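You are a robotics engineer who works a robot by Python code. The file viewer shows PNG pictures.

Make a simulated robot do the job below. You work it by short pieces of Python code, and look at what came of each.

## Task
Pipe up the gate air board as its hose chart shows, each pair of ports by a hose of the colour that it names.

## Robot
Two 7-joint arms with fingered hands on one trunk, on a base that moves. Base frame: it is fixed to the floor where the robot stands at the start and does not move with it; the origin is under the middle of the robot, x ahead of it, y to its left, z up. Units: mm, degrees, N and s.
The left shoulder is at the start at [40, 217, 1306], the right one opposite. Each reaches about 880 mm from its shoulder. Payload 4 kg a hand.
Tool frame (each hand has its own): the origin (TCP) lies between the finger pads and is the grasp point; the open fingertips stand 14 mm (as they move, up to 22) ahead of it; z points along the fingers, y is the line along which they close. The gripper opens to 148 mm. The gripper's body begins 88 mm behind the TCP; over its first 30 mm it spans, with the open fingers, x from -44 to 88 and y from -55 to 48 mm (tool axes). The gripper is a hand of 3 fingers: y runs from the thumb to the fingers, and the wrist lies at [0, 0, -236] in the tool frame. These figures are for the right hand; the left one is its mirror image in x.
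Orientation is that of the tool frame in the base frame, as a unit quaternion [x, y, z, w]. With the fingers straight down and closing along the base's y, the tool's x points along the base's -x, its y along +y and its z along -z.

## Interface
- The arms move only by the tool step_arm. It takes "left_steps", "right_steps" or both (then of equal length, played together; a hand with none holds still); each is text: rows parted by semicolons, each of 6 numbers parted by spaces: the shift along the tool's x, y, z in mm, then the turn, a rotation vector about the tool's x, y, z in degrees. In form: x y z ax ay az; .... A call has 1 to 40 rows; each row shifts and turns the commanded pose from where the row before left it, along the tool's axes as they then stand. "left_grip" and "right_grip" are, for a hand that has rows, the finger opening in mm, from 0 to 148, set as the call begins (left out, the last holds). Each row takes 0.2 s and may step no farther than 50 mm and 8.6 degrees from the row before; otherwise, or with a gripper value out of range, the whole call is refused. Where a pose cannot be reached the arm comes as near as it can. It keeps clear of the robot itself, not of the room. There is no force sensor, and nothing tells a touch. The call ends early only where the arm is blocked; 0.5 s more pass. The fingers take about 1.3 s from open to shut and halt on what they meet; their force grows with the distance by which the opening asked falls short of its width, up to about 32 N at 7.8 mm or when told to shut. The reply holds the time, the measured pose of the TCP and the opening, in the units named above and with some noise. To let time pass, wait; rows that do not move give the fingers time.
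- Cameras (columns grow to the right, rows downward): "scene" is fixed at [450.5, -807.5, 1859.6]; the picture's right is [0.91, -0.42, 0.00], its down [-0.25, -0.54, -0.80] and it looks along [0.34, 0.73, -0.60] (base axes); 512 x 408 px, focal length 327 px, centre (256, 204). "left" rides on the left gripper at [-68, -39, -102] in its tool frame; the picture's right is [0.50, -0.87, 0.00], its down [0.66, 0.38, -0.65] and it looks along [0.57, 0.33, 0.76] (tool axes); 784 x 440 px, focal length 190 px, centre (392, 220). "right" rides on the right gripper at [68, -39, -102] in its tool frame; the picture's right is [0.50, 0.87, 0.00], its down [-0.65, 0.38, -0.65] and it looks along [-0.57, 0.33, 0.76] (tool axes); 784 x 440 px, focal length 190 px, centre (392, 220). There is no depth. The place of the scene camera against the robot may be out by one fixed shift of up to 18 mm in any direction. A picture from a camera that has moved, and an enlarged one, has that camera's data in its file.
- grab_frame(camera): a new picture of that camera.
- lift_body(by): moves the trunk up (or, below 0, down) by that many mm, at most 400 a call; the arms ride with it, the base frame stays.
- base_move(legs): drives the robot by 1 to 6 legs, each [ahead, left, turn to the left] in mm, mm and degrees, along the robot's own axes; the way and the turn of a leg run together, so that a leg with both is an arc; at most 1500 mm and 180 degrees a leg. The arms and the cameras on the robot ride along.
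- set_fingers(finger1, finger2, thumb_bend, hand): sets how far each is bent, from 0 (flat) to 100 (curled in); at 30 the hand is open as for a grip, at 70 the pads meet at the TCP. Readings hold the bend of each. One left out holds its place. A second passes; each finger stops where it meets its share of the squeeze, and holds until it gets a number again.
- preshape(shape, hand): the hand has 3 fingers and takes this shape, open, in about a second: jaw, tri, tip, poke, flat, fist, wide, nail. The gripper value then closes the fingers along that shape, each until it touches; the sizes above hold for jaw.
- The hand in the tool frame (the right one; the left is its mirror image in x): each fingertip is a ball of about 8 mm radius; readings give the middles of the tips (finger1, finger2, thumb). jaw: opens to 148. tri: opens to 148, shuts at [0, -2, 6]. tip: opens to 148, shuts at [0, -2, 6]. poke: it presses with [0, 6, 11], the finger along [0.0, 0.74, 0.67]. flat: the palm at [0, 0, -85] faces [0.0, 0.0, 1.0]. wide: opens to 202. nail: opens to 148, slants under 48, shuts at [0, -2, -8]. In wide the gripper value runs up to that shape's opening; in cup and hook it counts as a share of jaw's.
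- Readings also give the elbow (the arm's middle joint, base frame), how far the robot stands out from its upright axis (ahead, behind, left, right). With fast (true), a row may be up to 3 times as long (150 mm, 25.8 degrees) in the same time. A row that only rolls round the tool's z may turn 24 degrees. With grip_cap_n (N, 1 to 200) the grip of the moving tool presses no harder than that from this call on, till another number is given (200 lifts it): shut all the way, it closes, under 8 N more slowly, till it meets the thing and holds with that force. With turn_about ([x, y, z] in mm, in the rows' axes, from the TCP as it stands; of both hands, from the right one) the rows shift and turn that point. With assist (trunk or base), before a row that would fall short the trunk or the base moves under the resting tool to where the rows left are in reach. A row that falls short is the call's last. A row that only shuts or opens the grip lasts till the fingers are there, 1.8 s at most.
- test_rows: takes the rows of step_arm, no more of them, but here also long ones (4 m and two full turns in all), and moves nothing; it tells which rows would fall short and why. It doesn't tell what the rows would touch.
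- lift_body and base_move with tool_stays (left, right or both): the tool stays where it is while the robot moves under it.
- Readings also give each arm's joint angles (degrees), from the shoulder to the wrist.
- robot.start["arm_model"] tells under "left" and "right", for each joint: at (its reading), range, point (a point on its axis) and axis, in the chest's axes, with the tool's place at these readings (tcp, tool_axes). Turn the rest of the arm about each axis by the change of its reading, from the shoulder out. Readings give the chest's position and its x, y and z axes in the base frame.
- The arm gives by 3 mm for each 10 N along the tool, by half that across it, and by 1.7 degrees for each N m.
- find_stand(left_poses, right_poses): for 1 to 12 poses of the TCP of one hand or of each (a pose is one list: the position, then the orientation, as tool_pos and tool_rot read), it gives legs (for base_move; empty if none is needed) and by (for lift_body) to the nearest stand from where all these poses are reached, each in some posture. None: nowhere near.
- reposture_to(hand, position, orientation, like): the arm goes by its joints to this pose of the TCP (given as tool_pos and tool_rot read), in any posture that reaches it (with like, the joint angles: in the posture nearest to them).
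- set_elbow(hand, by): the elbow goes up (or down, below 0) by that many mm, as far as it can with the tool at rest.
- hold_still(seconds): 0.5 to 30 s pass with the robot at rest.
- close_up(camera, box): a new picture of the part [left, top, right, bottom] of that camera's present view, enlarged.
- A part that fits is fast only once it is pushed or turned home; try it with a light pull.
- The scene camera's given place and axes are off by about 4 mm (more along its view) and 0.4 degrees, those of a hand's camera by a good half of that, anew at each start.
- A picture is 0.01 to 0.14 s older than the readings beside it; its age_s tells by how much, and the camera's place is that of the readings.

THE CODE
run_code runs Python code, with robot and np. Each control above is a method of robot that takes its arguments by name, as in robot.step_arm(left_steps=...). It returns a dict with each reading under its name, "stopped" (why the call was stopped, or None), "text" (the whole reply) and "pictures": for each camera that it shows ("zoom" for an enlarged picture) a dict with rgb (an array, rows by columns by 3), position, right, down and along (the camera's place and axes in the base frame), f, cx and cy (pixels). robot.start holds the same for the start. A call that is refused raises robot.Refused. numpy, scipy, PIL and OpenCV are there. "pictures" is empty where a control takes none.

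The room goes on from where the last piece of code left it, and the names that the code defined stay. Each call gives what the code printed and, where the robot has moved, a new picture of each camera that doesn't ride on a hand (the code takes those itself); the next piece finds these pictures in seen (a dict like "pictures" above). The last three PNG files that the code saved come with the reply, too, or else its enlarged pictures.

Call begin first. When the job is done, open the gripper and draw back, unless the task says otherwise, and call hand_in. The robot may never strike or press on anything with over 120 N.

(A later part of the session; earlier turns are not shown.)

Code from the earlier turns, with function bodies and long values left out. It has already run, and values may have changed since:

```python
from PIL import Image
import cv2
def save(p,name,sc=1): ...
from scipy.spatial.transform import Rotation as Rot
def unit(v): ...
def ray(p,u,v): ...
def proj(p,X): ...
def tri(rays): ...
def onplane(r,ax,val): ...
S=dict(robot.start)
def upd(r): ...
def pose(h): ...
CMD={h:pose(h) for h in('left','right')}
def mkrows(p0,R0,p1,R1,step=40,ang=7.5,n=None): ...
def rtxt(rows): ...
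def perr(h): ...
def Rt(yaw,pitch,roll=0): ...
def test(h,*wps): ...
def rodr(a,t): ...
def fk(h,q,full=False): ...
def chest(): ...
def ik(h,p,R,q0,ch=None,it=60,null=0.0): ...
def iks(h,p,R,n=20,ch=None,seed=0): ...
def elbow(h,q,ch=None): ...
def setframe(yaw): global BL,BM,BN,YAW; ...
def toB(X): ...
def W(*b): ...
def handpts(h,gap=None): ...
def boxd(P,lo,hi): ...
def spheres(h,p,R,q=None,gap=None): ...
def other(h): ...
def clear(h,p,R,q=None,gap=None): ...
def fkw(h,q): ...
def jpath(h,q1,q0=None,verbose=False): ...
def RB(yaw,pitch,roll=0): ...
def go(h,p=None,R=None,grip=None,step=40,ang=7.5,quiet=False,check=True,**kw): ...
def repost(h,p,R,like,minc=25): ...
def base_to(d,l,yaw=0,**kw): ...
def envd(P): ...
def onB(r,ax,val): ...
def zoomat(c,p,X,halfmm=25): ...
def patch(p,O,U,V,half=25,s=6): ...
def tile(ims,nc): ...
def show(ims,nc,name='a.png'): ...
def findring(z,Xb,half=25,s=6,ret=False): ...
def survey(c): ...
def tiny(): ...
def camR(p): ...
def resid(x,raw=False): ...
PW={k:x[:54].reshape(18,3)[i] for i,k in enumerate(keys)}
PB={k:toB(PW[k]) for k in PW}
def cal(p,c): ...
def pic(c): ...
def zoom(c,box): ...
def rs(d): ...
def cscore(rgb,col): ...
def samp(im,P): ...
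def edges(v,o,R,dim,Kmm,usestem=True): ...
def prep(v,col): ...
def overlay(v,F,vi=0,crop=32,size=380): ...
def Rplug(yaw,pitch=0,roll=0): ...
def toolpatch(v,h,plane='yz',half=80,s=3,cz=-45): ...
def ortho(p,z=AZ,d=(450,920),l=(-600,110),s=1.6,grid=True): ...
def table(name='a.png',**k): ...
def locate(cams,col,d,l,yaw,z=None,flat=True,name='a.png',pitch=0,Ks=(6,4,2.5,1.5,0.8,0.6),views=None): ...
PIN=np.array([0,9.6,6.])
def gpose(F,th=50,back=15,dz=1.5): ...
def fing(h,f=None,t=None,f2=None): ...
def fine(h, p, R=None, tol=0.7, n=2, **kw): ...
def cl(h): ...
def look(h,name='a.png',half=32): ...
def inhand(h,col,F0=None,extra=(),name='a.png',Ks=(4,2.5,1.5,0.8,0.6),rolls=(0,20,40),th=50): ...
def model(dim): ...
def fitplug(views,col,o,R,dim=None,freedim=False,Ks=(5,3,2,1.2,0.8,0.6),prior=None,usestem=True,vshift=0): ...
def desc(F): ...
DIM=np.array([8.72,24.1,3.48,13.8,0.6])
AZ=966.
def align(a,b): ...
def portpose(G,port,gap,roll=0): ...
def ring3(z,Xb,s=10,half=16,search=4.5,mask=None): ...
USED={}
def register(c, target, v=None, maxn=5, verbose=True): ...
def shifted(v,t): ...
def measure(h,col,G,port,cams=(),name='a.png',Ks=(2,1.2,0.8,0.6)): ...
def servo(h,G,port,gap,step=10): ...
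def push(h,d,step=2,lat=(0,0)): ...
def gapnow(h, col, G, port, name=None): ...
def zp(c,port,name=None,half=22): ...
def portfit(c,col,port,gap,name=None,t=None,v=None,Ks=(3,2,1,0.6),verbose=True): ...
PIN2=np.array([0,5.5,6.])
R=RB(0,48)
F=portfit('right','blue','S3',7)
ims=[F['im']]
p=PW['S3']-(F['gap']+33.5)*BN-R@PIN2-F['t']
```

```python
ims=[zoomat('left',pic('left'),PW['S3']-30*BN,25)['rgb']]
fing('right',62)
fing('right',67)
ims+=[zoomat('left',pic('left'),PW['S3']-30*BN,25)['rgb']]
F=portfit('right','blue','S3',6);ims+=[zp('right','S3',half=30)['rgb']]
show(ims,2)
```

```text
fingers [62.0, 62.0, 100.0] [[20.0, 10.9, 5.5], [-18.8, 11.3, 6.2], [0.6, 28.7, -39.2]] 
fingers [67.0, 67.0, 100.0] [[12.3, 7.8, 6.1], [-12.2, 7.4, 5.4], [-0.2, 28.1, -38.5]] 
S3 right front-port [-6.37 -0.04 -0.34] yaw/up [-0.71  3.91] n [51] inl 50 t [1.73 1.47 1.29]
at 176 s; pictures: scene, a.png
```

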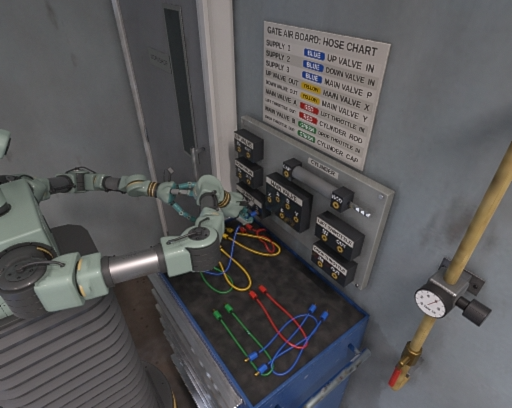

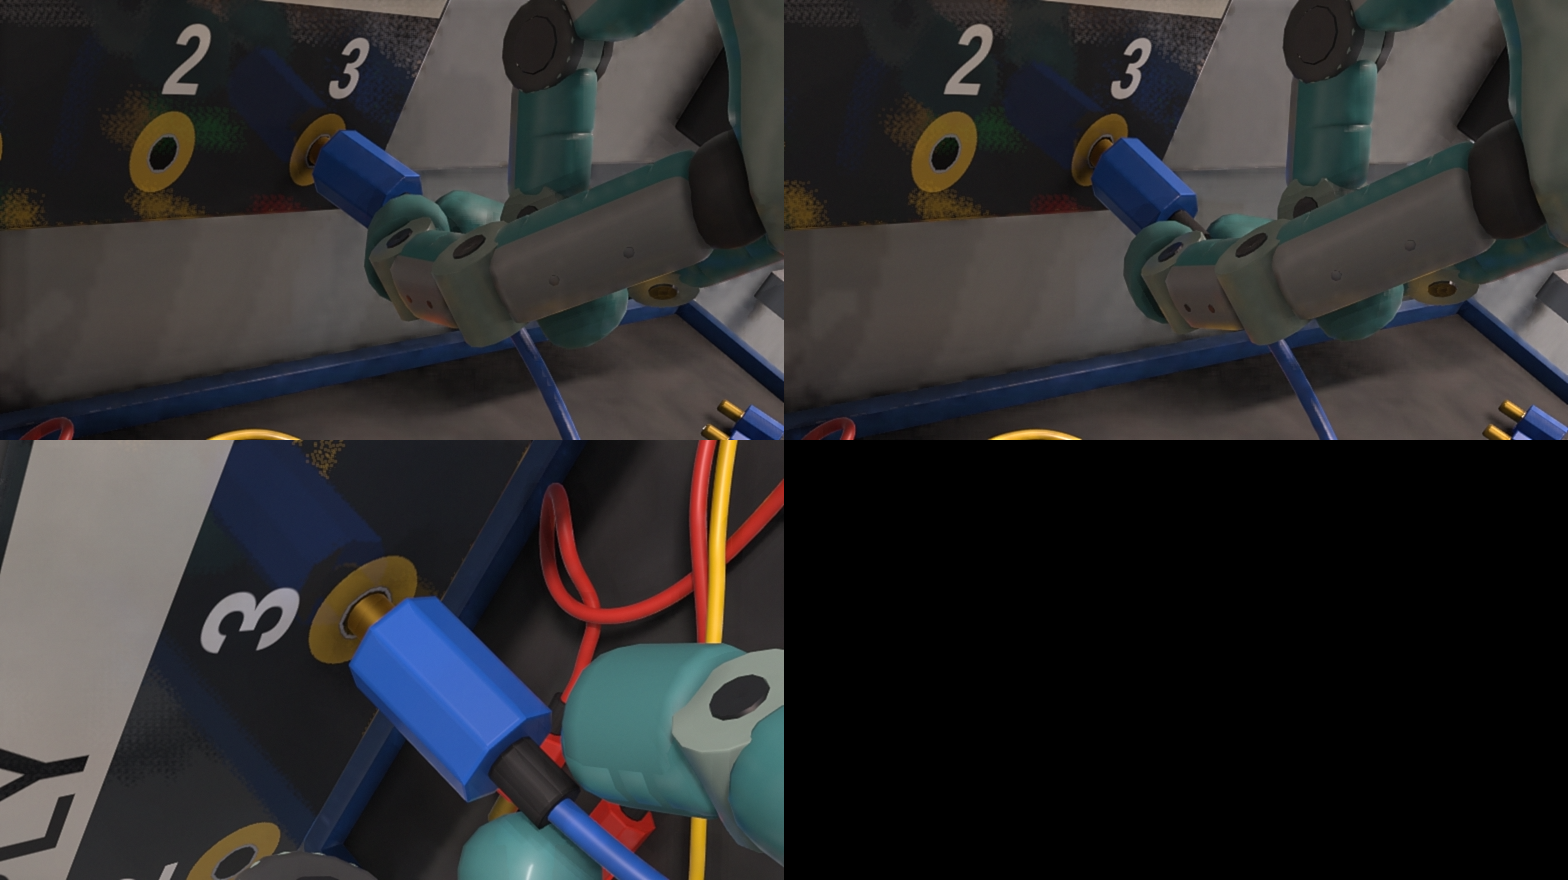

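```python
fing('right',69);ims=[]
for d in (4,4,3,3,3):
    push('right',d);F=portfit('right','blue','S3',F['gap'] if F['gap'] is not None else 3);ims.append(F['im'])
    if toB(perr('right')[0])[0]<-6.5: break
show(ims,5)
```

```text
fingers [69.0, 69.0, 100.0] [[10.0, 4.9, 5.9], [-8.4, 3.9, 5.7], [0.5, 29.2, -38.5]] 
push 4 err [-1.52  1.27  0.46] tips [[9.9, 5.4, 5.8], [-8.8, 5.2, 7.1]]
S3 right front-port [-5.68 -0.15 -0.12] yaw/up [0.63 1.36] n [44] inl 44 t [ 1.54  1.01 -0.31]
push 4 err [-3.48  0.31  1.06] tips [[8.4, 6.8, 6.1], [-9.7, 5.1, 7.1]]
S3 right front-port [-5.43 -0.26 -0.16] yaw/up [0.14 2.58] n [45] inl 45 t [-0.05  0.56  0.69]
push 3 err [-4.42  0.37  0.66] tips [[9.6, 6.8, 7.2], [-10.0, 7.1, 6.2]]
S3 right front-port [-5.07 -0.25 -0.31] yaw/up [0.72 2.98] n [43] inl 43 t [0.87 0.61 0.9 ]
push 3 err [-1.22  0.65  1.06] tips [[9.8, 8.7, 4.3], [-8.1, 9.0, 5.5]]
S3 right front-port [-2.35 -0.07 -0.19] yaw/up [0.78 1.32] n [47] inl 46 t [-0.16  1.21  0.72]
push 3 err [-5.37  1.   -1.04] tips [[9.5, 5.4, 7.8], [-8.6, 4.3, 6.6]]
S3 right front-port [-0.33  0.05 -0.07] yaw/up [1.84 0.34] n [44] inl 43 t [0.45 1.03 0.54]
at 182 s; pictures: scene, a.png
```

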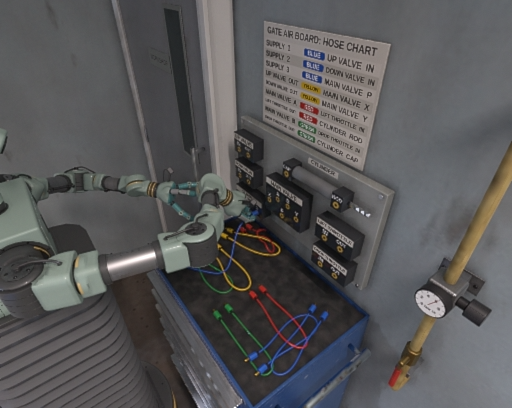

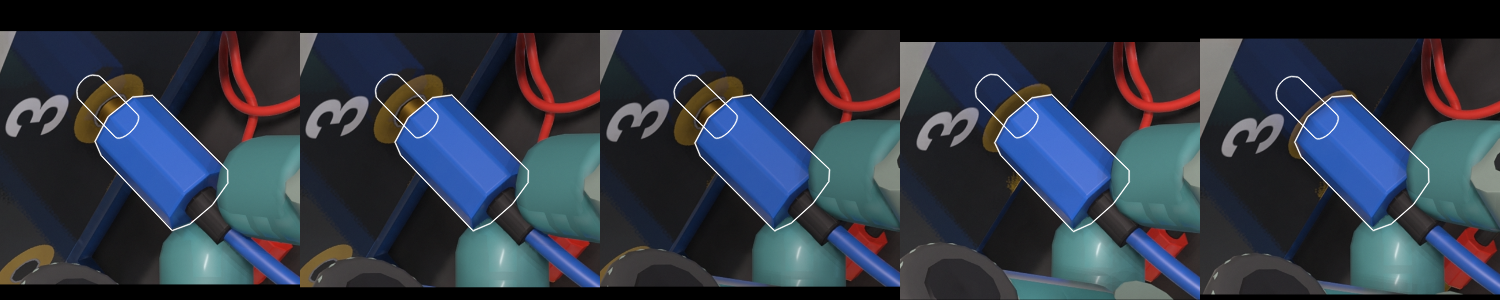

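```python
push('right',1.5);F=portfit('right','blue','S3',0.3);ims=[F['im']]
push('right',-9,step=5);fing('right',60);F=portfit('right','blue','S3',0.3);ims+=[F['im']]
p=PW['S3']-18*BN-CMD['right'][1]@PIN-F['t']+[0,0,-1];go('right',p,step=6);fing('right',75)
for d in (-3,-2):
    push('right',d);F=portfit('right','blue','S3',0.3);ims+=[F['im']]
fing('right',60)
go('right',CMD['right'][0]-25*BN+[0,0,10],step=10);F=portfit('right','blue','S3',0.3);ims+=[F['im']]
show(ims,5)
```

```text
push 1.5 err [-2.7   1.83  1.16] tips [[9.0, 9.9, 5.9], [-10.7, 9.8, 6.2]]
S3 right front-port [0.02 0.36 0.  ] yaw/up [0.6  0.36] n [48] inl 45 t [0.37 1.77 1.56]
push -9 err [-0.87  0.84 -0.14] tips [[8.5, 2.5, 6.3], [-10.9, 1.8, 5.8]]
fingers [60.0, 60.0, 100.0] [[23.0, 12.9, 5.7], [-24.2, 12.2, 5.4], [-0.1, 28.7, -39.2]] 
S3 right front-port [ 0.36  0.59 -0.03] yaw/up [ 0.3  -0.82] n [56] inl 49 t [0.74 0.06 1.04]
right at [ 834.5   92.5 1113.1] err [0.99 0.19 0.27] [-0.08 -0.08 -0.12] gap 37.7
fingers [67.0, 67.0, 100.0] [[12.8, 5.1, 5.3], [-13.0, 4.8, 6.1], [0.6, 29.3, -37.8]] 
push -3 err [ 0.9  -0.67 -1.53] tips [[12.8, 5.1, 5.3], [-13.6, 5.2, 5.9]]
S3 right front-port [-0.16  0.1  -0.07] yaw/up [-1.06 -0.87] n [27] inl 23 t [0.51 1.09 1.44]
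push -2 err [ 2.18 -0.21  0.37] tips [[13.4, 4.3, 5.7], [-13.6, 5.2, 5.9]]
S3 right front-port [ 0.04  0.35 -0.02] yaw/up [-0.78 -2.04] n [28] inl 27 t [-0.09  1.51  0.98]
fingers [60.0, 60.0, 100.0] [[21.9, 13.2, 6.8], [-23.3, 13.2, 6.3], [0.6, 29.3, -37.8]] 
right at [ 805.1   84.9 1123.1] err [ 0.9  -0.99  0.27] [-0.01 -0.   -0.09] gap 36.9
S3 right front-port [ 0.02  0.59 -0.28] yaw/up [ 0.84 -2.83] n [54] inl 50 t [1.61 0.53 0.64]
at 192 s; pictures: scene, a.png
```

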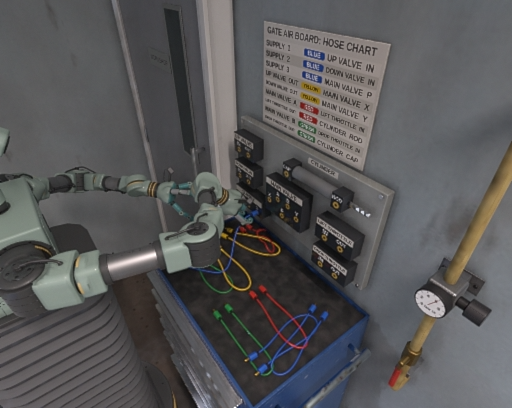

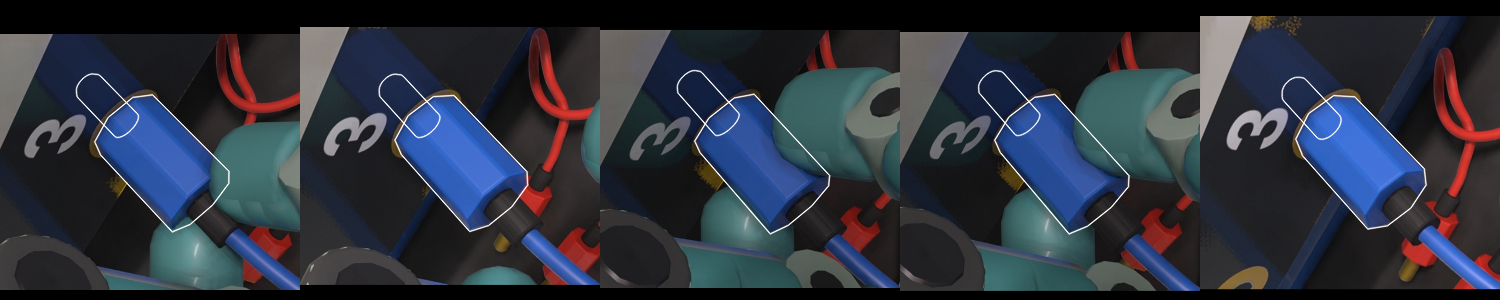

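```python
USED['S3']='blue'
go('right',W(740,-90,1200),RB(0,50));go('left',W(600,260,1230),RB(-40,25,30))
go('right',W(620,-150,1230),RB(20,50))
def views(name='a.png',cams=('right','scene'),d=(450,920),l=(-350,110),s=1.5):
    ims=[]
    for c in cams:
        if c=='scene': p=zoom('scene',[140,200,380,408])
        else:
            v=pic(c);uv=proj(v,np.array([W(a,b,AZ) for a in d for b in l]));lo=np.clip(uv.min(0),0,[700,380]);hi=np.clip(uv.max(0),[60,40],[784,440])
            p=zoom(c,[*lo,*hi]) if (np.array([W(a,b,AZ) for a in d for b in l])-v['position']).dot(v['along']).min()>20 else v
        ims.append(ortho(p,d=d,l=l,s=s))
    show(ims,len(ims),name)
views()
```

```text
right at [ 742.9   70.4 1201.5] err [0.77 0.08 1.5 ] [-0.2  -0.01 -0.16] gap 36.9
left at [ 529.1  384.1 1229.4] err [-1.42  1.81 -0.6 ] [-0.42  0.02  0.06] gap 148.0
right at [ 637.4  -13.9 1231.5] err [-0.33  0.05  1.5 ] [-0.05 -0.19 -0.16] gap 36.9
at 197 s; pictures: scene, a.png
```

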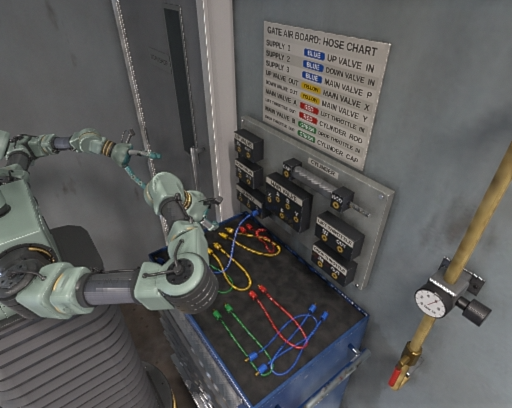

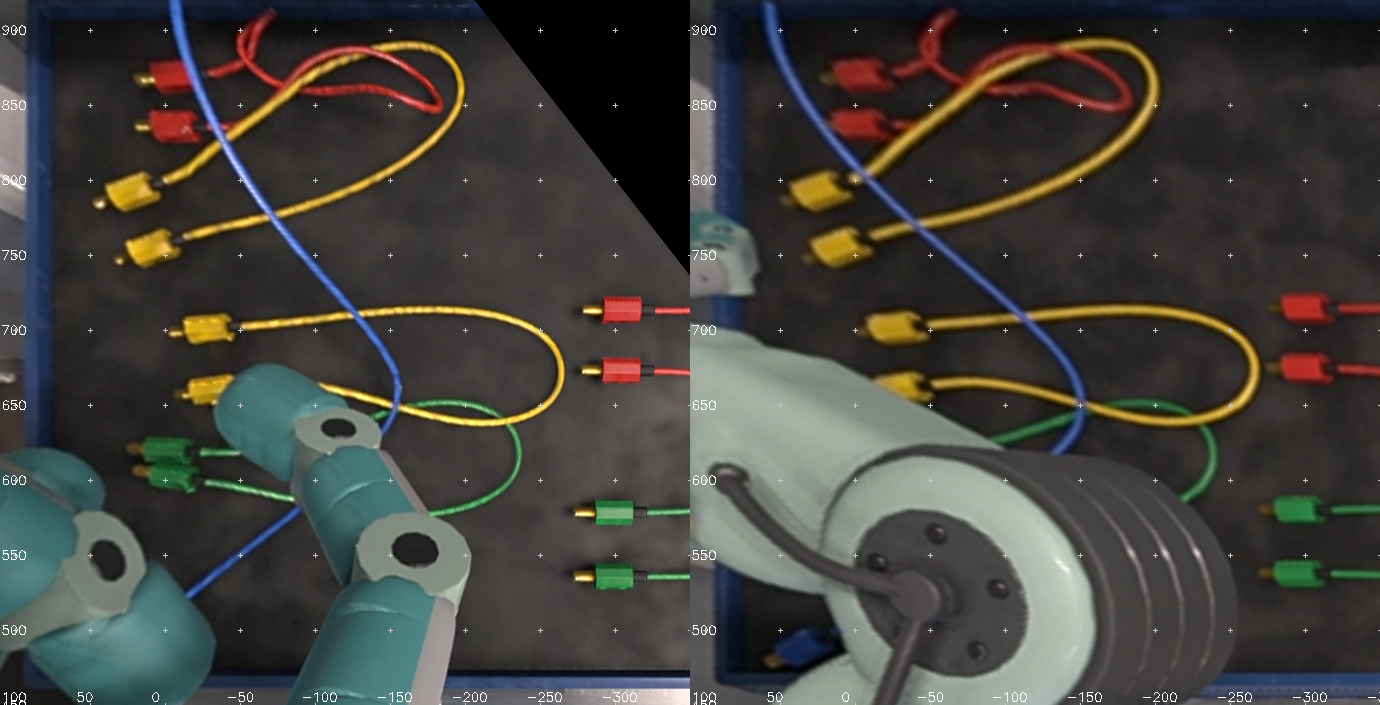

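```python
def locate(cams,col,d,l,yaw,z=None,flat=True,name='a.png',pitch=0,Ks=(7,4,2.5,1.5,0.8,0.6),views=None,rolls=(0,),dys=(0,-12,12)):
    z=AZ if z is None else z;o=W(d,l,z);R0=Rplug(yaw,pitch)
    if views is None:
        views=[]
        for c in cams:
            zz=zoomat(c,pic(c),o-8*R0[:,0],38)
            if zz is not None: views.append(zz)
    views=[prep(v,col) for v in views]
    pr=(lambda o2,R2:np.r_[(o2[2]-12*R2[2,0]-z)*0.4,R2[2,0]*4]) if flat else None
    Fs=[fitplug(views,col,o-12*R0[:,0]+12*Rplug(yaw+dy,pitch)[:,0],Rplug(yaw+dy,pitch,r),prior=pr,vshift=0.6 if len(views)>1 else 0,Ks=Ks) for r in rolls for dy in dys]
    Fs=[F for F in Fs if F]
    if not Fs:
        show([v['rgb'] for v in views],2,name or 'a.png');raise RuntimeError('no plug fit')
    F=max(Fs,key=lambda F:F['inl']);print(desc(F),'inl',F['inl']);F['views']=views
    F['im']=tile([overlay(v,F,i,size=300,crop=40) for i,v in enumerate(views)],len(views))
    if name: show([F['im']],1,name)
    return F
def fakeF(d,l,yaw,z=None): return dict(o=W(d,l,AZ if z is None else z),R=Rplug(yaw))
p,R=gpose(fakeF(483,48,115),th=55)
print(test('right',(p-50*R[:,2]+[0,0,60],R),(p,R)).split('\n')[0])
go('right',p-50*R[:,2]+[0,0,60],R);go('right',p-50*R[:,2],R);print(S['right_joint angles'],cl('right'))
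F=locate(['right'],'blue',483,48,115)
Image.fromarray(ortho(F['views'][0],d=(440,540),l=(-20,110),s=4)).save('b.png')
```

```text
every row is in reach
right at [ 485.2  118.1 1080.6] err [-0.18 -0.87  1.72] [0.09 0.28 0.3 ] gap 36.8
right at [ 486.1  118.6 1020.6] err [ 0.72 -0.37  1.72] [0.13 0.15 0.37] gap 37.2
[80.2, 30.0, -94.5, 107.4, -95.0, 66.5, -63.6] [ 42.  65. 241. 238. 380. 205.]
o=[483.63  44.47 967.53] yaw=115.4 pitch=1.9 roll=-0.1 n=[81] ns=[32] rms=0.09 med=0.04 inl 71
at 201 s; pictures: scene, a.png, b.png
```

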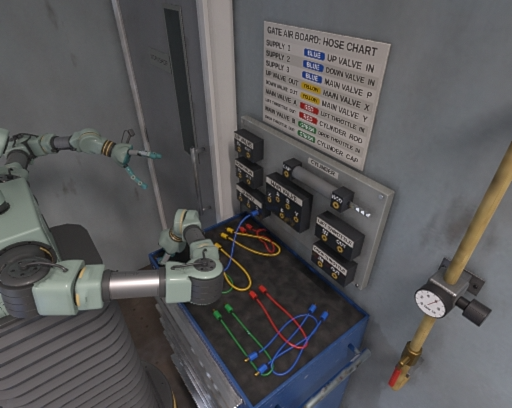

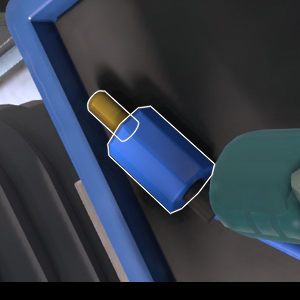

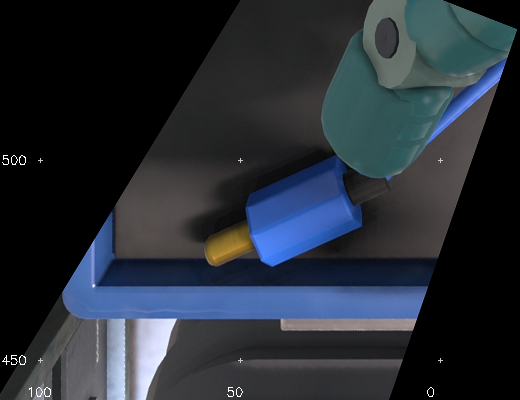

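```python
fing('right',69)
a=F['R'][:,0];R=Rt(np.degrees(np.arctan2(a[1],a[0])),55);c=F['o']-13*a;c[2]=AZ+18
p=c-R@np.array([0,5,6.]);go('right',p,R,step=12)
for i in range(5):
    go('right',CMD['right'][0]-[0,0,2 if i<2 else 1.5],quiet=True);pm,Rm=pose('right');print(toB(perr('right')[0]),[toB(pm+Rm@t).round(1) for t in S['right_fingertips'][:2]])
    if perr('right')[0][2]>2.2: break
z=look('right')
```

```text
fingers [69.0, 69.0, 100.0] [[8.6, 4.9, 5.7], [-8.8, 4.7, 6.4], [-0.1, 28.5, -38.5]] 
right at [472.  136.8 991.7] err [ 1.51 -0.31 -0.08] [ 0.03 -0.   -0.13] gap 36.9
[ 1.72 -0.59  1.42] [array([498.5,  35.2, 984.1]), array([482.9,  29.2, 984.1])]
[ 1.69 -0.28  3.22] [array([498.5,  35.5, 983.9]), array([482.4,  26.2, 983.2])]
at 206 s; pictures: scene, a.png
```

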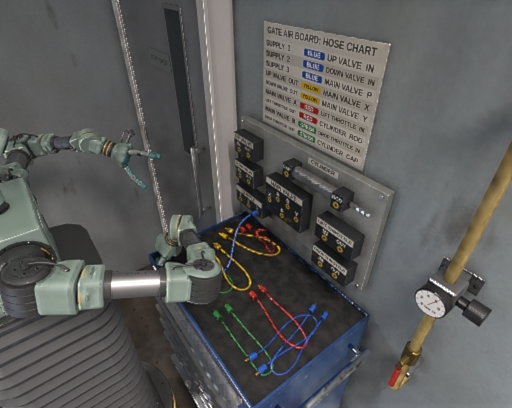

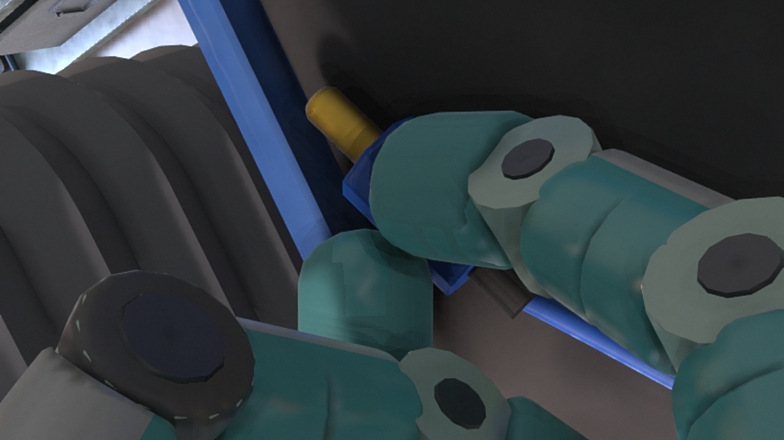

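```python
go('right',CMD['right'][0]+W(35,-12,0),rodr([0,0,1],np.radians(-12))@CMD['right'][1],step=6,ang=3)
go('right',CMD['right'][0]+[0,0,10],step=10);fing('right',61)
p,R=gpose(fakeF(521,33,103),th=48);go('right',p-40*R[:,2],R)
F=locate(['right'],'blue',521,33,103)
```

```text
right at [505.5 133.7 991.1] err [-1.75  0.83  3.32] [0.23 0.19 0.31] gap 38.5
right at [506.4 132.6 997.2] err [-0.85 -0.27 -0.58] [0.21 0.11 0.15] gap 35.9
fingers [61.0, 61.0, 100.0] [[20.7, 12.5, 6.6], [-22.2, 12.3, 6.3], [0.2, 28.0, -37.5]] 
right at [ 518.1  109.1 1008.6] err [-0.34  0.38  0.49] [-0.17 -0.09  0.25] gap 37.0
o=[518.72  39.35 965.94] yaw=109.7 pitch=1.3 roll=-0.4 n=[88] ns=[26] rms=0.09 med=0.04 inl 75
at 211 s; pictures: scene, a.png
```

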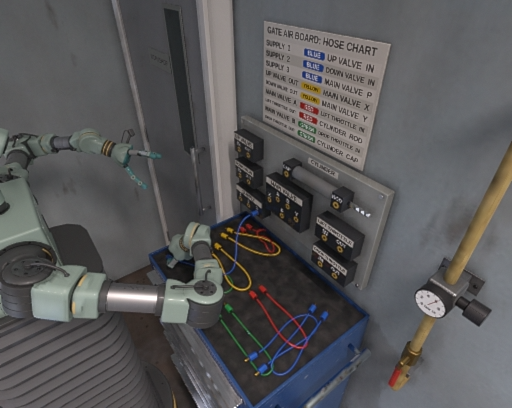

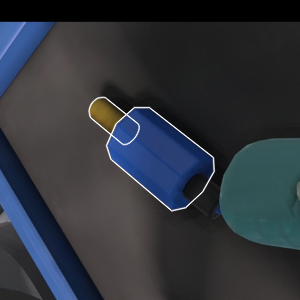

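```python
def pick(h,F,col,th=48,back=16,lift=35,dz=3.5):
    p,R=gpose(F,th=th,back=back,dz=dz)
    go(h,p-10*R[:,2],R,step=15,quiet=True);e=perr(h)[0];e[2]=0
    go(h,p-e*0.7,R,step=6,quiet=True);print('at grasp',toB(pose(h)[0]-p))
    fing(h,75);t=np.array(S[h+'_fingertips'][:2]);print('pinch width',np.linalg.norm(t[0]-t[1]).round(1))
    go(h,CMD[h][0]+[0,0,lift],step=10,quiet=True)
    return refit(h,col,th)
def refit(h,col,th=48,name='a.png'):
    t=np.array(S[h+'_fingertips'][:2]).mean(0);a=np.array([0,-np.sin(np.radians(th+2)),np.cos(np.radians(th+2))])
    G0=dict(ot=t+15*a-3.5*np.cross(a,[-1,0,0]),Rt=np.column_stack([a,[-1,0,0],np.cross(a,[-1,0,0])]))
    return inhand(h,col,G0,rolls=(0,-12,12),name=name)
def inhand(h,col,F0,name='a.png',Ks=(4,2.5,1.5,0.8,0.6),rolls=(0,)):
    v=pic(h);p,R=pose(h);ot,Rp=F0['ot'],F0['Rt'];o=p+R@ot;views=[prep(zoomat(h,v,o-5*(R@Rp[:,0]),27),col)]
    tm=np.array(S[h+'_fingertips'][:2]).mean(0)
    pr=lambda o2,R2:np.array([((R.T@(o2-15*R2[:,0]-p))[0]-tm[0])*0.15])
    Fs=[fitplug(views,col,o,R@Rp@Rot.from_euler('x',r,degrees=True).as_matrix(),Ks=Ks,prior=pr) for r in rolls];Fs=[F for F in Fs if F]
    if not Fs:
        save(views[0],name or 'a.png');raise RuntimeError('no in-hand fit')
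    F=max(Fs,key=lambda F:F['inl']);F['ot']=R.T@(F['o']-p);F['Rt']=R.T@F['R'];a=F['Rt'][:,0];F['views']=views
    d=tm-F['ot'];al=d@a;pe=d-al*a
    print(f"inhand th={np.degrees(np.arctan2(-a[1],a[2])):.1f} side={np.degrees(np.arcsin(a[0])):.1f} back={-al:.1f} dx={-pe[0]:.1f} tips above axis={pe@np.cross(a,[-1,0,0]):.1f} ot={F['ot']} n={F['n']} ns={F['ns']} inl={F['inl']} med={F['med']:.2f}")
    F['im']=overlay(views[0],F,size=300)
    if name: show([F['im']],1,name)
    return F
G=pick('right',F,'blue');ims=[G['im']]
go('right',W(590,-60,1110),RB(55,48),step=20,ang=5)
p,R=portpose(G,'P',110);go('right',p,R,step=20,ang=5)
def observe(port,h='left'):
    s=1 if h=='left' else -1
    p=W(PB[port]+[-175,200*s,15]);R=RB(-45*s,10,40*s);c=clear(h,p,R)
    if c.min()<30: raise RuntimeError(f'observer clearance {c}')
    go(h,p,R,quiet=True)
p,R=portpose(G,'P',45);go('right',p,R,step=15)
observe('P')
G=inhand('right','blue',G);G=measure('right','blue',G,'P',cams=('left',));print(S['right_joint angles'],S['left_joint angles'])
```

```text
at grasp [0.12 0.74 2.11]
fingers [69.0, 67.0, 100.0] [[11.8, 1.1, 3.4], [-14.2, 3.3, 5.7], [0.2, 28.0, -37.5]] 
pinch width 26.2
inhand th=49.9 side=-1.4 back=16.2 dx=0.1 tips above axis=4.3 ot=[-1.15 -7.18 19.46] n=[41] ns=[29] inl=37 med=0.09
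right at [ 589.5   68.5 1110. ] err [0.32 0.95 0.  ] [0.14 0.26 0.02] gap 37.0
right at [ 753.9  -67.8 1185.1] err [ 0.11  1.5  -1.09] [-0.23  0.33  0.03] gap 37.0
right at [ 817.7  -55.9 1185.4] err [ 0.41 -0.49 -0.79] [0.2  0.11 0.09] gap 37.0
Traceback (most recent call last):
  File "code51", line 34, in <module>
    observe('P')
    ~~~~~~~^^^^^
  File "code51", line 32, in observe
    go(h,p,R,quiet=True)
    ~~^^^^^^^^^^^^^^^^^^
  File "code13", line 9, in go
    if 'every row is in reach' not in t: raise RuntimeError(t.split('\n')[0])
                                         ^^^^^^^^^^^^^^^^^^^^^^^^^^^^^^^^^^^^
RuntimeError: left hand would fall short: row 8 (row 8: joint 5 at its end (1 is at the shoulder); short by 22.0 mm and 1.0 degrees; another posture of the arm reaches the last pose; with assist the robot looks for a place from which the rows are in reach)
at 225 s; pictures: scene, a.png
```

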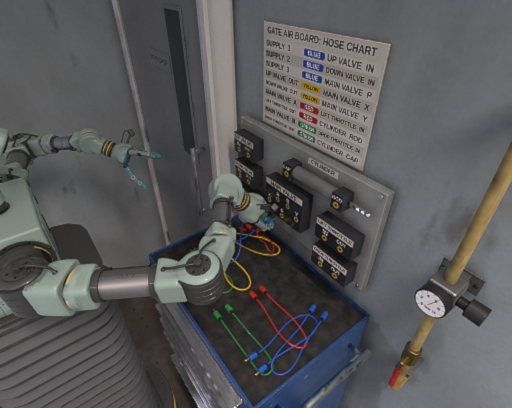

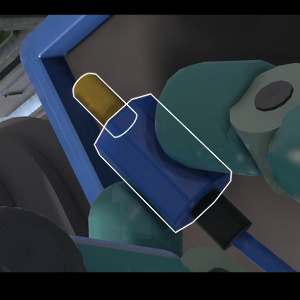

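```python
def reach(h,*wps): return 'every row is in reach' in test(h,*wps)
def observe(port,h='left'):
    s=1 if h=='left' else -1
    for off,ypr in [((-160,190,0),(-45,22,20)),((-160,190,20),(-50,30,0)),((-150,230,30),(-60,25,20)),((-190,260,40),(-50,30,10)),((-200,320,60),(-50,30,10))]:
        p=W(PB[port]+np.array(off)*[1,s,1]);R=RB(ypr[0]*s,ypr[1],ypr[2]*s);c=clear(h,p,R)
        if c.min()>30 and reach(h,(p,R)):
            go(h,p,R,quiet=True);print('observer',off,S[h+'_joint angles']);return True
    print('no observer pose');return False
observe('P')
G=inhand('right','blue',G);G=measure('right','blue',G,'P',cams=('left',));print(S['right_joint angles'])
```

```text
observer (-160, 190, 0) [65.0, 29.7, -64.7, 115.9, -162.0, 62.4, 3.8]
inhand th=51.1 side=-0.6 back=15.3 dx=1.3 tips above axis=5.0 ot=[-0.08 -6.13 18.79] n=[49] ns=[31] inl=46 med=0.06
right shift [0.88 1.09 1.4 ] ['P', 'B', 'A', 'Y', 'X']
left shift [ 2.35 -3.11 -0.95] ['P', 'X', 'A', 'B', 'Y']
    single right [-30.64  -1.57   0.25] [52]
    single left [-32.62   0.52   2.62] [35]
tip-port [-31.08  -2.26   1.45] yaw -1.3 up 2.4 th 52.5 ot [ 0.52 -6.37 17.76] n [51, 35] ns [32, 19] med 0.05
[93.6, 39.9, -84.6, 93.0, -146.0, 88.3, 31.5]
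at 228 s; pictures: scene, a.png
```

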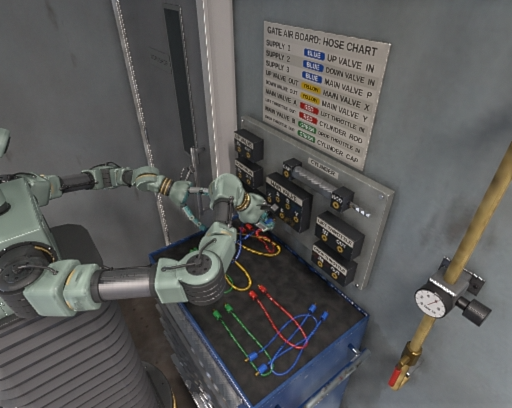

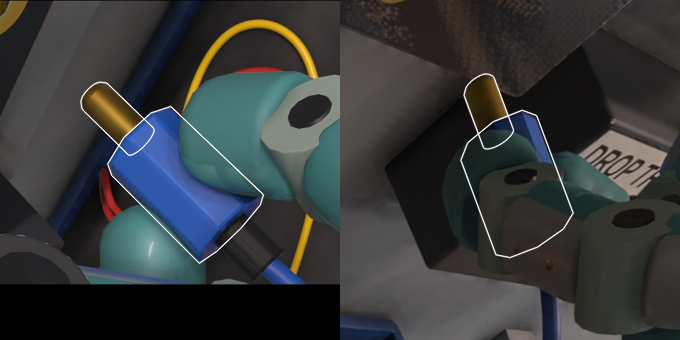

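```python
def measure(h,col,G,port,cams=(),name='a.png',Ks=(2,1.2,0.8,0.6)):
    p,R=pose(h);views=[];ts=[]
    for c in (h,)+tuple(cams):
        v=pic(c);t=register(c,port,v,verbose=False)[0] if c!='scene' else np.zeros(3);ts.append(t)
        z=zoomat(c,v,p+R@G['ot'],27)
        if z is not None: views.append(prep(shifted(z,t),col))
    o=p+R@G['ot']+ts[0];R0=R@G['Rt']
    F1=fitplug(views[:1],col,o,R0,Ks=Ks,prior=lambda o2,R2:np.r_[(o2-o)*0.3,(R2[:,0]-R0[:,0])*3])
    F=F1
    if len(views)>1 and F1:
        F=fitplug(views,col,F1['o'],F1['R'],Ks=Ks,vshift=1.5,prior=lambda o2,R2:np.r_[(o2-o)*0.1,(R2[:,0]-R0[:,0])*3])
    if F is None:
        show([v['rgb'] for v in views],2);raise RuntimeError('no fit at port')
    F['ot']=R.T@(F['o']-ts[0]-p);F['Rt']=R.T@F['R'];F['t']=ts[0];F['views']=views;a=toB(F['R'][:,0]);at=F['Rt'][:,0]
    F['tip']=toB(F['o']+DIM[3]*F['R'][:,0]-PW[port])
    print(f"tip-port {F['tip']} (own {toB(F1['o']+DIM[3]*F1['R'][:,0]-PW[port])}) yaw {np.degrees(a[1]):.1f} up {np.degrees(a[2]):.1f} th {np.degrees(np.arctan2(-at[1],at[2])):.1f} n {F['n']} ns {F['ns']} med {F['med']:.2f} t {toB(ts[0]).round(1)}")
    F['im']=tile([overlay(v,F,i,size=300) for i,v in enumerate(views)],len(views))
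    if name: show([F['im']],1,name)
    return F
def push(h,d,step=2,lat=(0,0)):
    go(h,CMD[h][0]+d*BN+lat[0]*BL+[0,0,lat[1]],step=step,quiet=True,check=False);e=toB(perr(h)[0]);print(f'push {d:.1f} err',e.round(1),end='; ');return e
def start_in(h,col,G,port,cams=()):
    servo(h,G,port,20);G=measure(h,col,G,port,cams,name=None)
    for i in range(3):
        if i>0 and np.abs(G['tip'][1:]).max()<0.8: break
        go(h,CMD[h][0]+W((-3.2-G['tip'][0]),-G['tip'][1]*0.85,-G['tip'][2]*0.85),quiet=True,check=False);G=measure(h,col,G,port,cams,name=None)
    im=G['im']
    if np.abs(G['tip'][1:]).max()>1.6:
        show([im],1);raise RuntimeError('not aligned')
    push(h,-G['tip'][0]+5,lat=(-G['tip'][1]*0.6,-G['tip'][2]*0.6));push(h,5.5);print()
    z=zp(h,port,half=22);Image.fromarray(np.hstack([im,cv2.resize(z['rgb'],(534,300))])).save('a.png')
    return G
G=start_in('right','blue',G,'P',('left',))
```

```text
tip-port [-6.55  1.03  0.2 ] (own [-6.41  1.15  0.13]) yaw 0.1 up 0.8 th 53.5 n [44, 24] ns [32, 10] med 0.04 t [-0.7  1.1  0.3]
tip-port [-3.46  0.02  0.13] (own [-3.35  0.09  0.12]) yaw -0.1 up 1.0 th 53.7 n [39, 21] ns [27, 7] med 0.05 t [-0.5  1.8  0.2]
push 8.5 err [-1.2 -0.6 -0.3]; push 5.5 err [-0.9  0.1  0.4];
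at 233 s; pictures: scene, a.png
```

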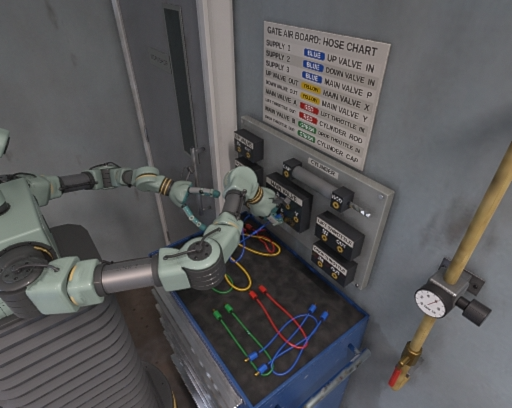

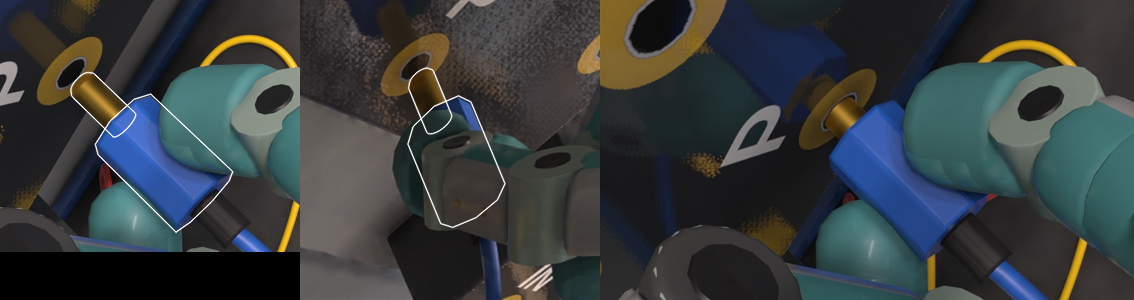

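```python
def seat(h,col,port,pre=1.5,th=48,released=False):
    ims=[]
    if not released:
        if pre: push(h,pre)
        r=upd(robot.set_fingers(hand=h,finger1=61,finger2=61))
    R=RB(0,th);p=PW[port]-(6.5+35)*BN-R@PIN2
    go(h,CMD[h][0]-10*BN,step=10,quiet=True);go(h,p,R,step=8,quiet=True)
    F=portfit(h,col,port,6.5);ims.append(F['im'])
    if F['gap'] is None or F['gap']>9.5 or F['inl']<15:
        show(ims,1);raise RuntimeError('plug not at seal')
    p=PW[port]-(F['gap']+34.5)*BN-R@PIN2-F['t']-[0,0,0.5];go(h,p-perr(h)[0],R,quiet=True)
    upd(robot.set_fingers(hand=h,finger1=69,finger2=69));g=F['gap'];tot=0
    for d in (10,3,2.5,2,2,2,2):
        e=push(h,d,step=2.5);tot+=d;F=portfit(h,col,port,g if tot<12 else 3,verbose=False,Ks=(4,2,1,0.6))
        if F['gap'] is not None: g=F['gap']
        print(f'gap {g:.1f} ({F.get("inl")})',end=' | ')
        if g<0.8 or e[0]<-8.5: break
    ims.append(F['im'])
    if g<0.8 and e[0]>-4.5: push(h,1.5)
    print();go(h,CMD[h][0]-9*BN,step=5,quiet=True,check=False);upd(robot.set_fingers(hand=h,finger1=61,finger2=61))
    go(h,CMD[h][0]-6*BN+[0,0,10],quiet=True,step=6)
    F=portfit(h,col,port,0.3);ims.append(F['im']);show(ims,3)
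    if F['gap'] is not None and F['gap']<0.9: USED[port]=col;print(port,'SEATED')
    else: print(port,'NOT SEATED')
    return F
F=seat('right','blue','P')
```

```text
push 1.5 err [-1.8  0.6 -0.3]; P right front-port [-5.65  0.42 -0.1 ] yaw/up [-1.54  2.01] n [54] inl 50 t [0.44 0.48 0.49]
push 10.0 err [-3.1  0.4  0.1]; gap 4.4 (38) | push 3.0 err [-3.5 -0.8 -2.3]; gap -0.2 (43) | push 1.5 err [-4.8 -0.7 -2.1]; 
P right front-port [-0.05  0.29  0.02] yaw/up [ 0.07 -0.44] n [53] inl 46 t [1.94 0.79 0.42]
P SEATED
at 246 s; pictures: scene, a.png
```

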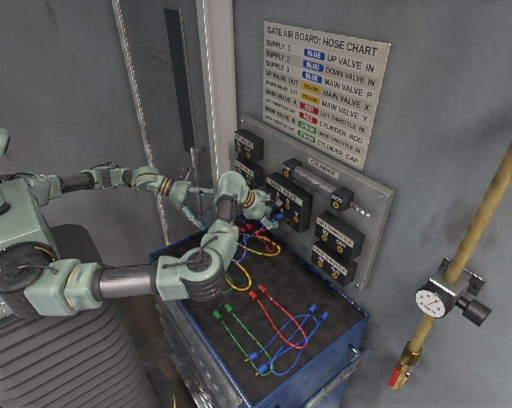

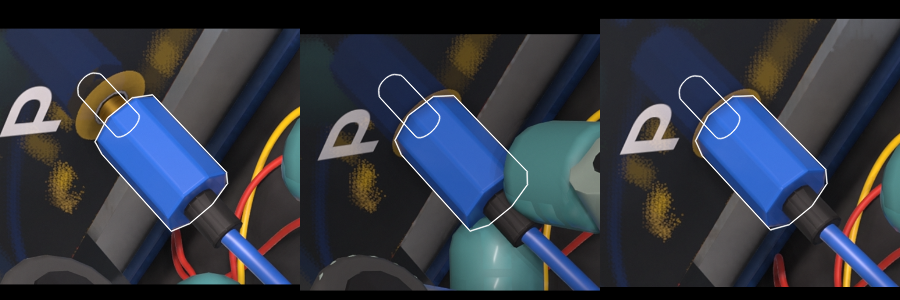

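```python
go('right',CMD['right'][0]+W(-50,0,50),quiet=True);go('left',W(600,230,1230),RB(-40,28,20),quiet=True)
go('right',W(640,-330,1250),RB(0,50))
go('left',W(690,90,1130),RB(-35,40,30))
v=pic('left');z=zoomat('left',v,W(810,-70,990),130);save(z,'a.png',1.5)
save(zoom('scene',[195,170,315,290]),'b.png',1.5)
```

```text
right at [ 696.2 -184.4 1250.3] err [0.44 1.11 0.3 ] [ 0.17  0.11 -0.02] gap 36.5
left at [ 655.2  237.5 1130. ] err [0.41 2.03 0.  ] [-0.06  0.24  0.29] gap 148.0
at 254 s; pictures: scene, a.png, b.png
```

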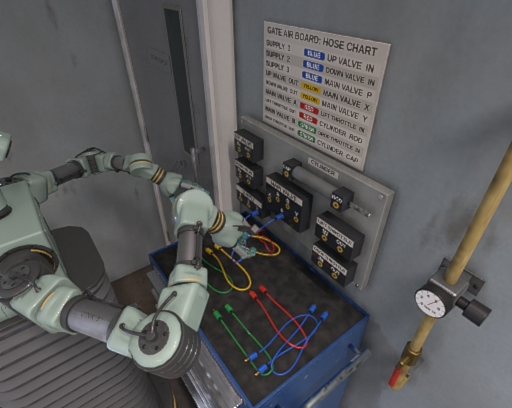

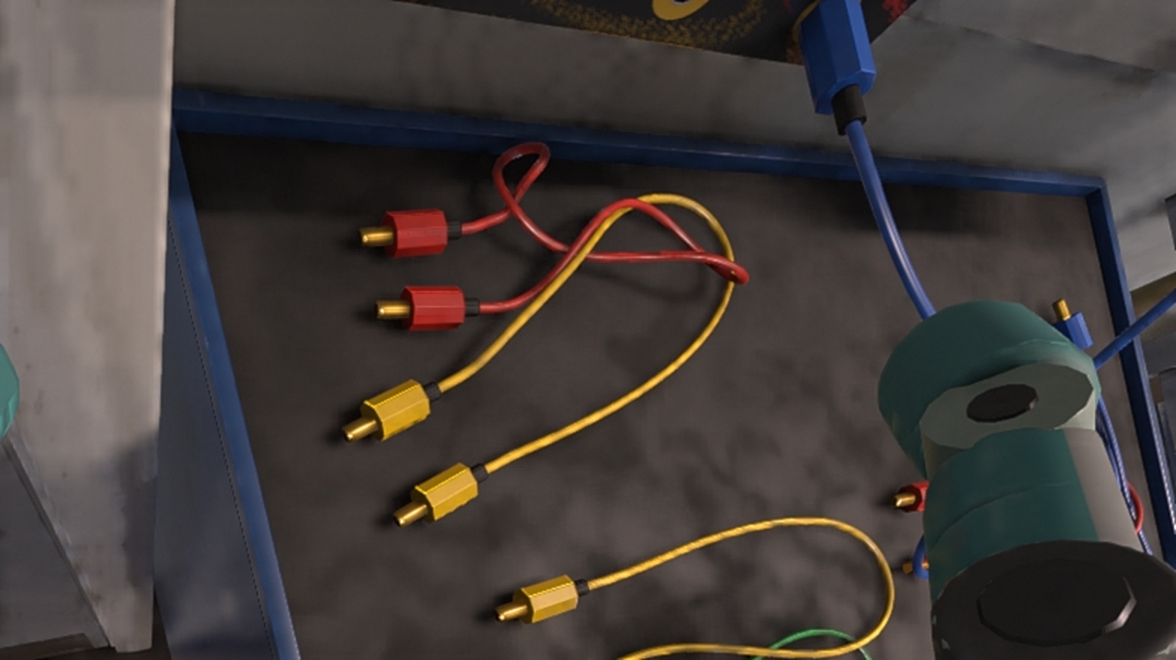

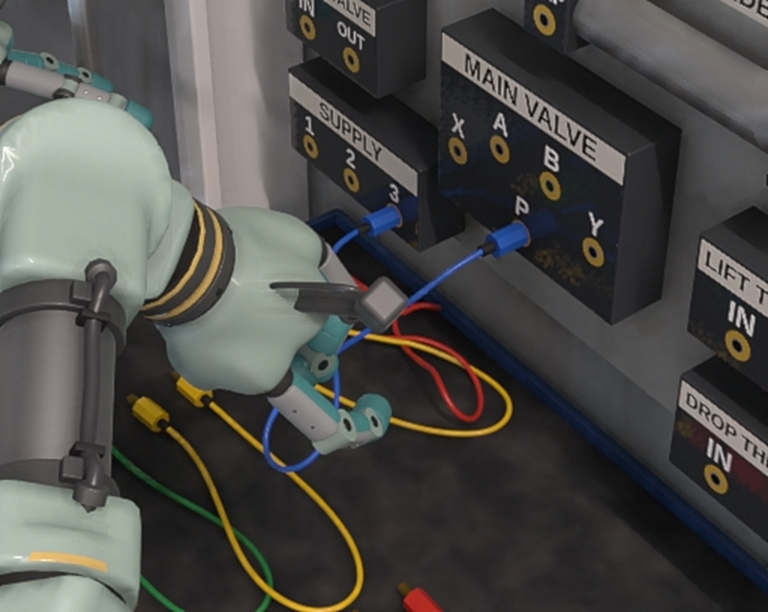

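```python
go('right',W(520,-480,1250),RB(0,50))
go('left',W(640,120,1180),RB(-40,25,30))
v=pic('left');zl=zoomat('left',v,W(750,-150,1050),130);save(zl,'a.png',1.3)
zs=zoom('scene',[185,180,315,300]);save(zs,'b.png',1.5)
```

```text
right at [ 610.1 -356.9 1250.6] err [-0.51  0.8   0.6 ] [0.23 0.19 0.01] gap 36.4
left at [ 599.   254.3 1181.3] err [-0.54  0.22  1.3 ] [0.06 0.04 0.16] gap 148.0
at 258 s; pictures: scene, a.png, b.png
```

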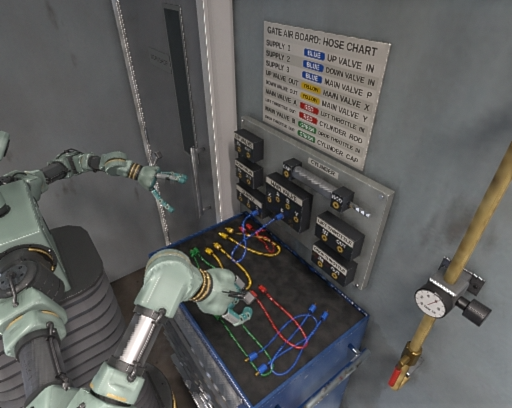

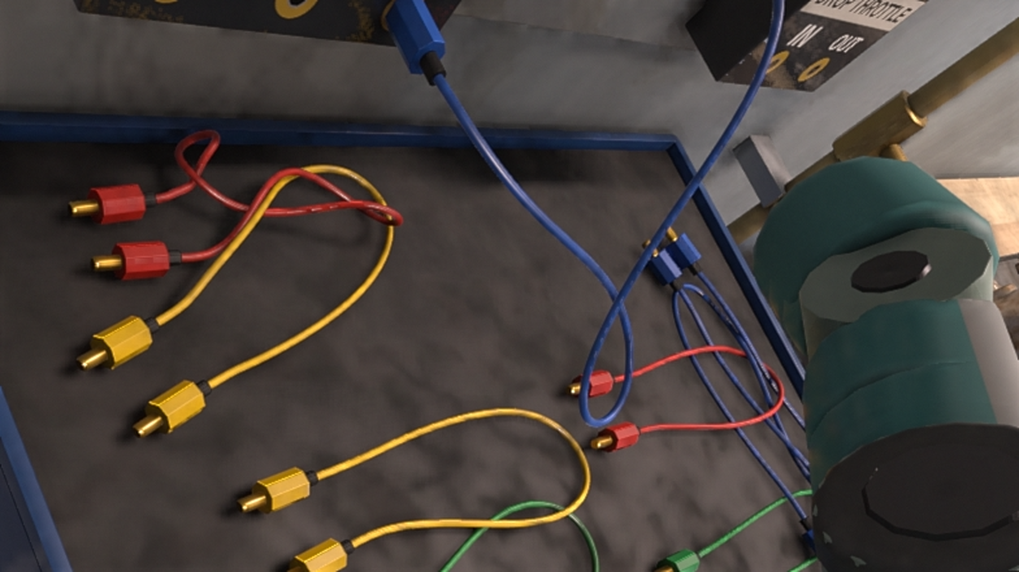

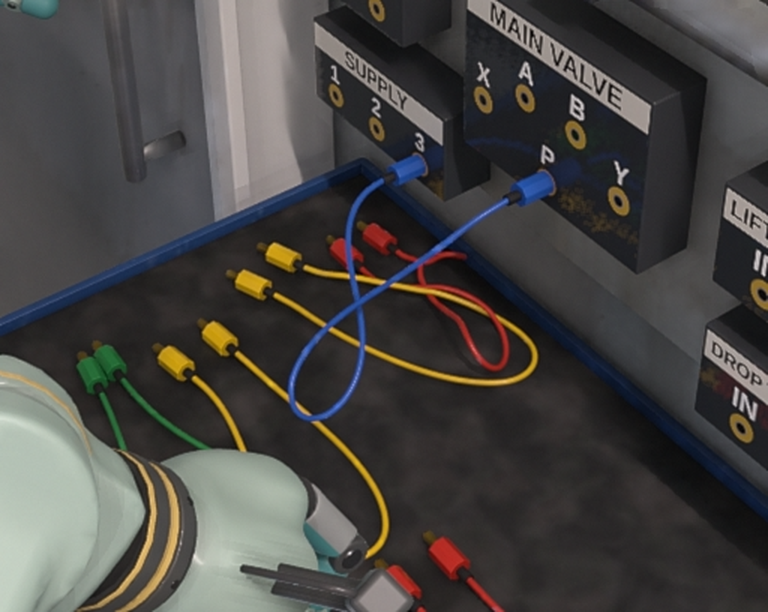

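```python
for n,a,b in [('loop end',(600,424),(315,417)),('cross',(620,298),(358,303)),('rf1',(117,204),(379,237)),('rf2',(140,259),(347,252)),('yf1',(123,341),(283,257)),('yf2',(177,404),(254,284)),('red loop end',(401,219),(495,367)),('red curl',(212,133),(462,256))]:
    X,e=tri([ray(zl,a[0]/1.3,a[1]/1.3),ray(zs,b[0]/1.5,b[1]/1.5)]);print(n,toB(X).round(),e.round(1))
z=zoomat('left',v,W(865,-100,980),60);save(z,'a.png',1.3)
save(zoomat('scene',pic('scene'),W(865,-90,980),70),'b.png',1.5)
```

```text
loop end [ 677. -196. 1032.] [3.8 3.8]
cross [ 725. -174. 1088.] [8.8 8.8]
rf1 [868.  -7. 969.] [0.3 0.3]
rf2 [836.  -7. 969.] [0.4 0.4]
yf1 [792.  20. 969.] [0.5 0.5]
yf2 [755.   6. 969.] [0.5 0.5]
red loop end [ 845. -188.  977.] [0.1 0.1]
red curl [902. -75. 979.] [0.7 0.7]
at 258 s; pictures: a.png, b.png
```

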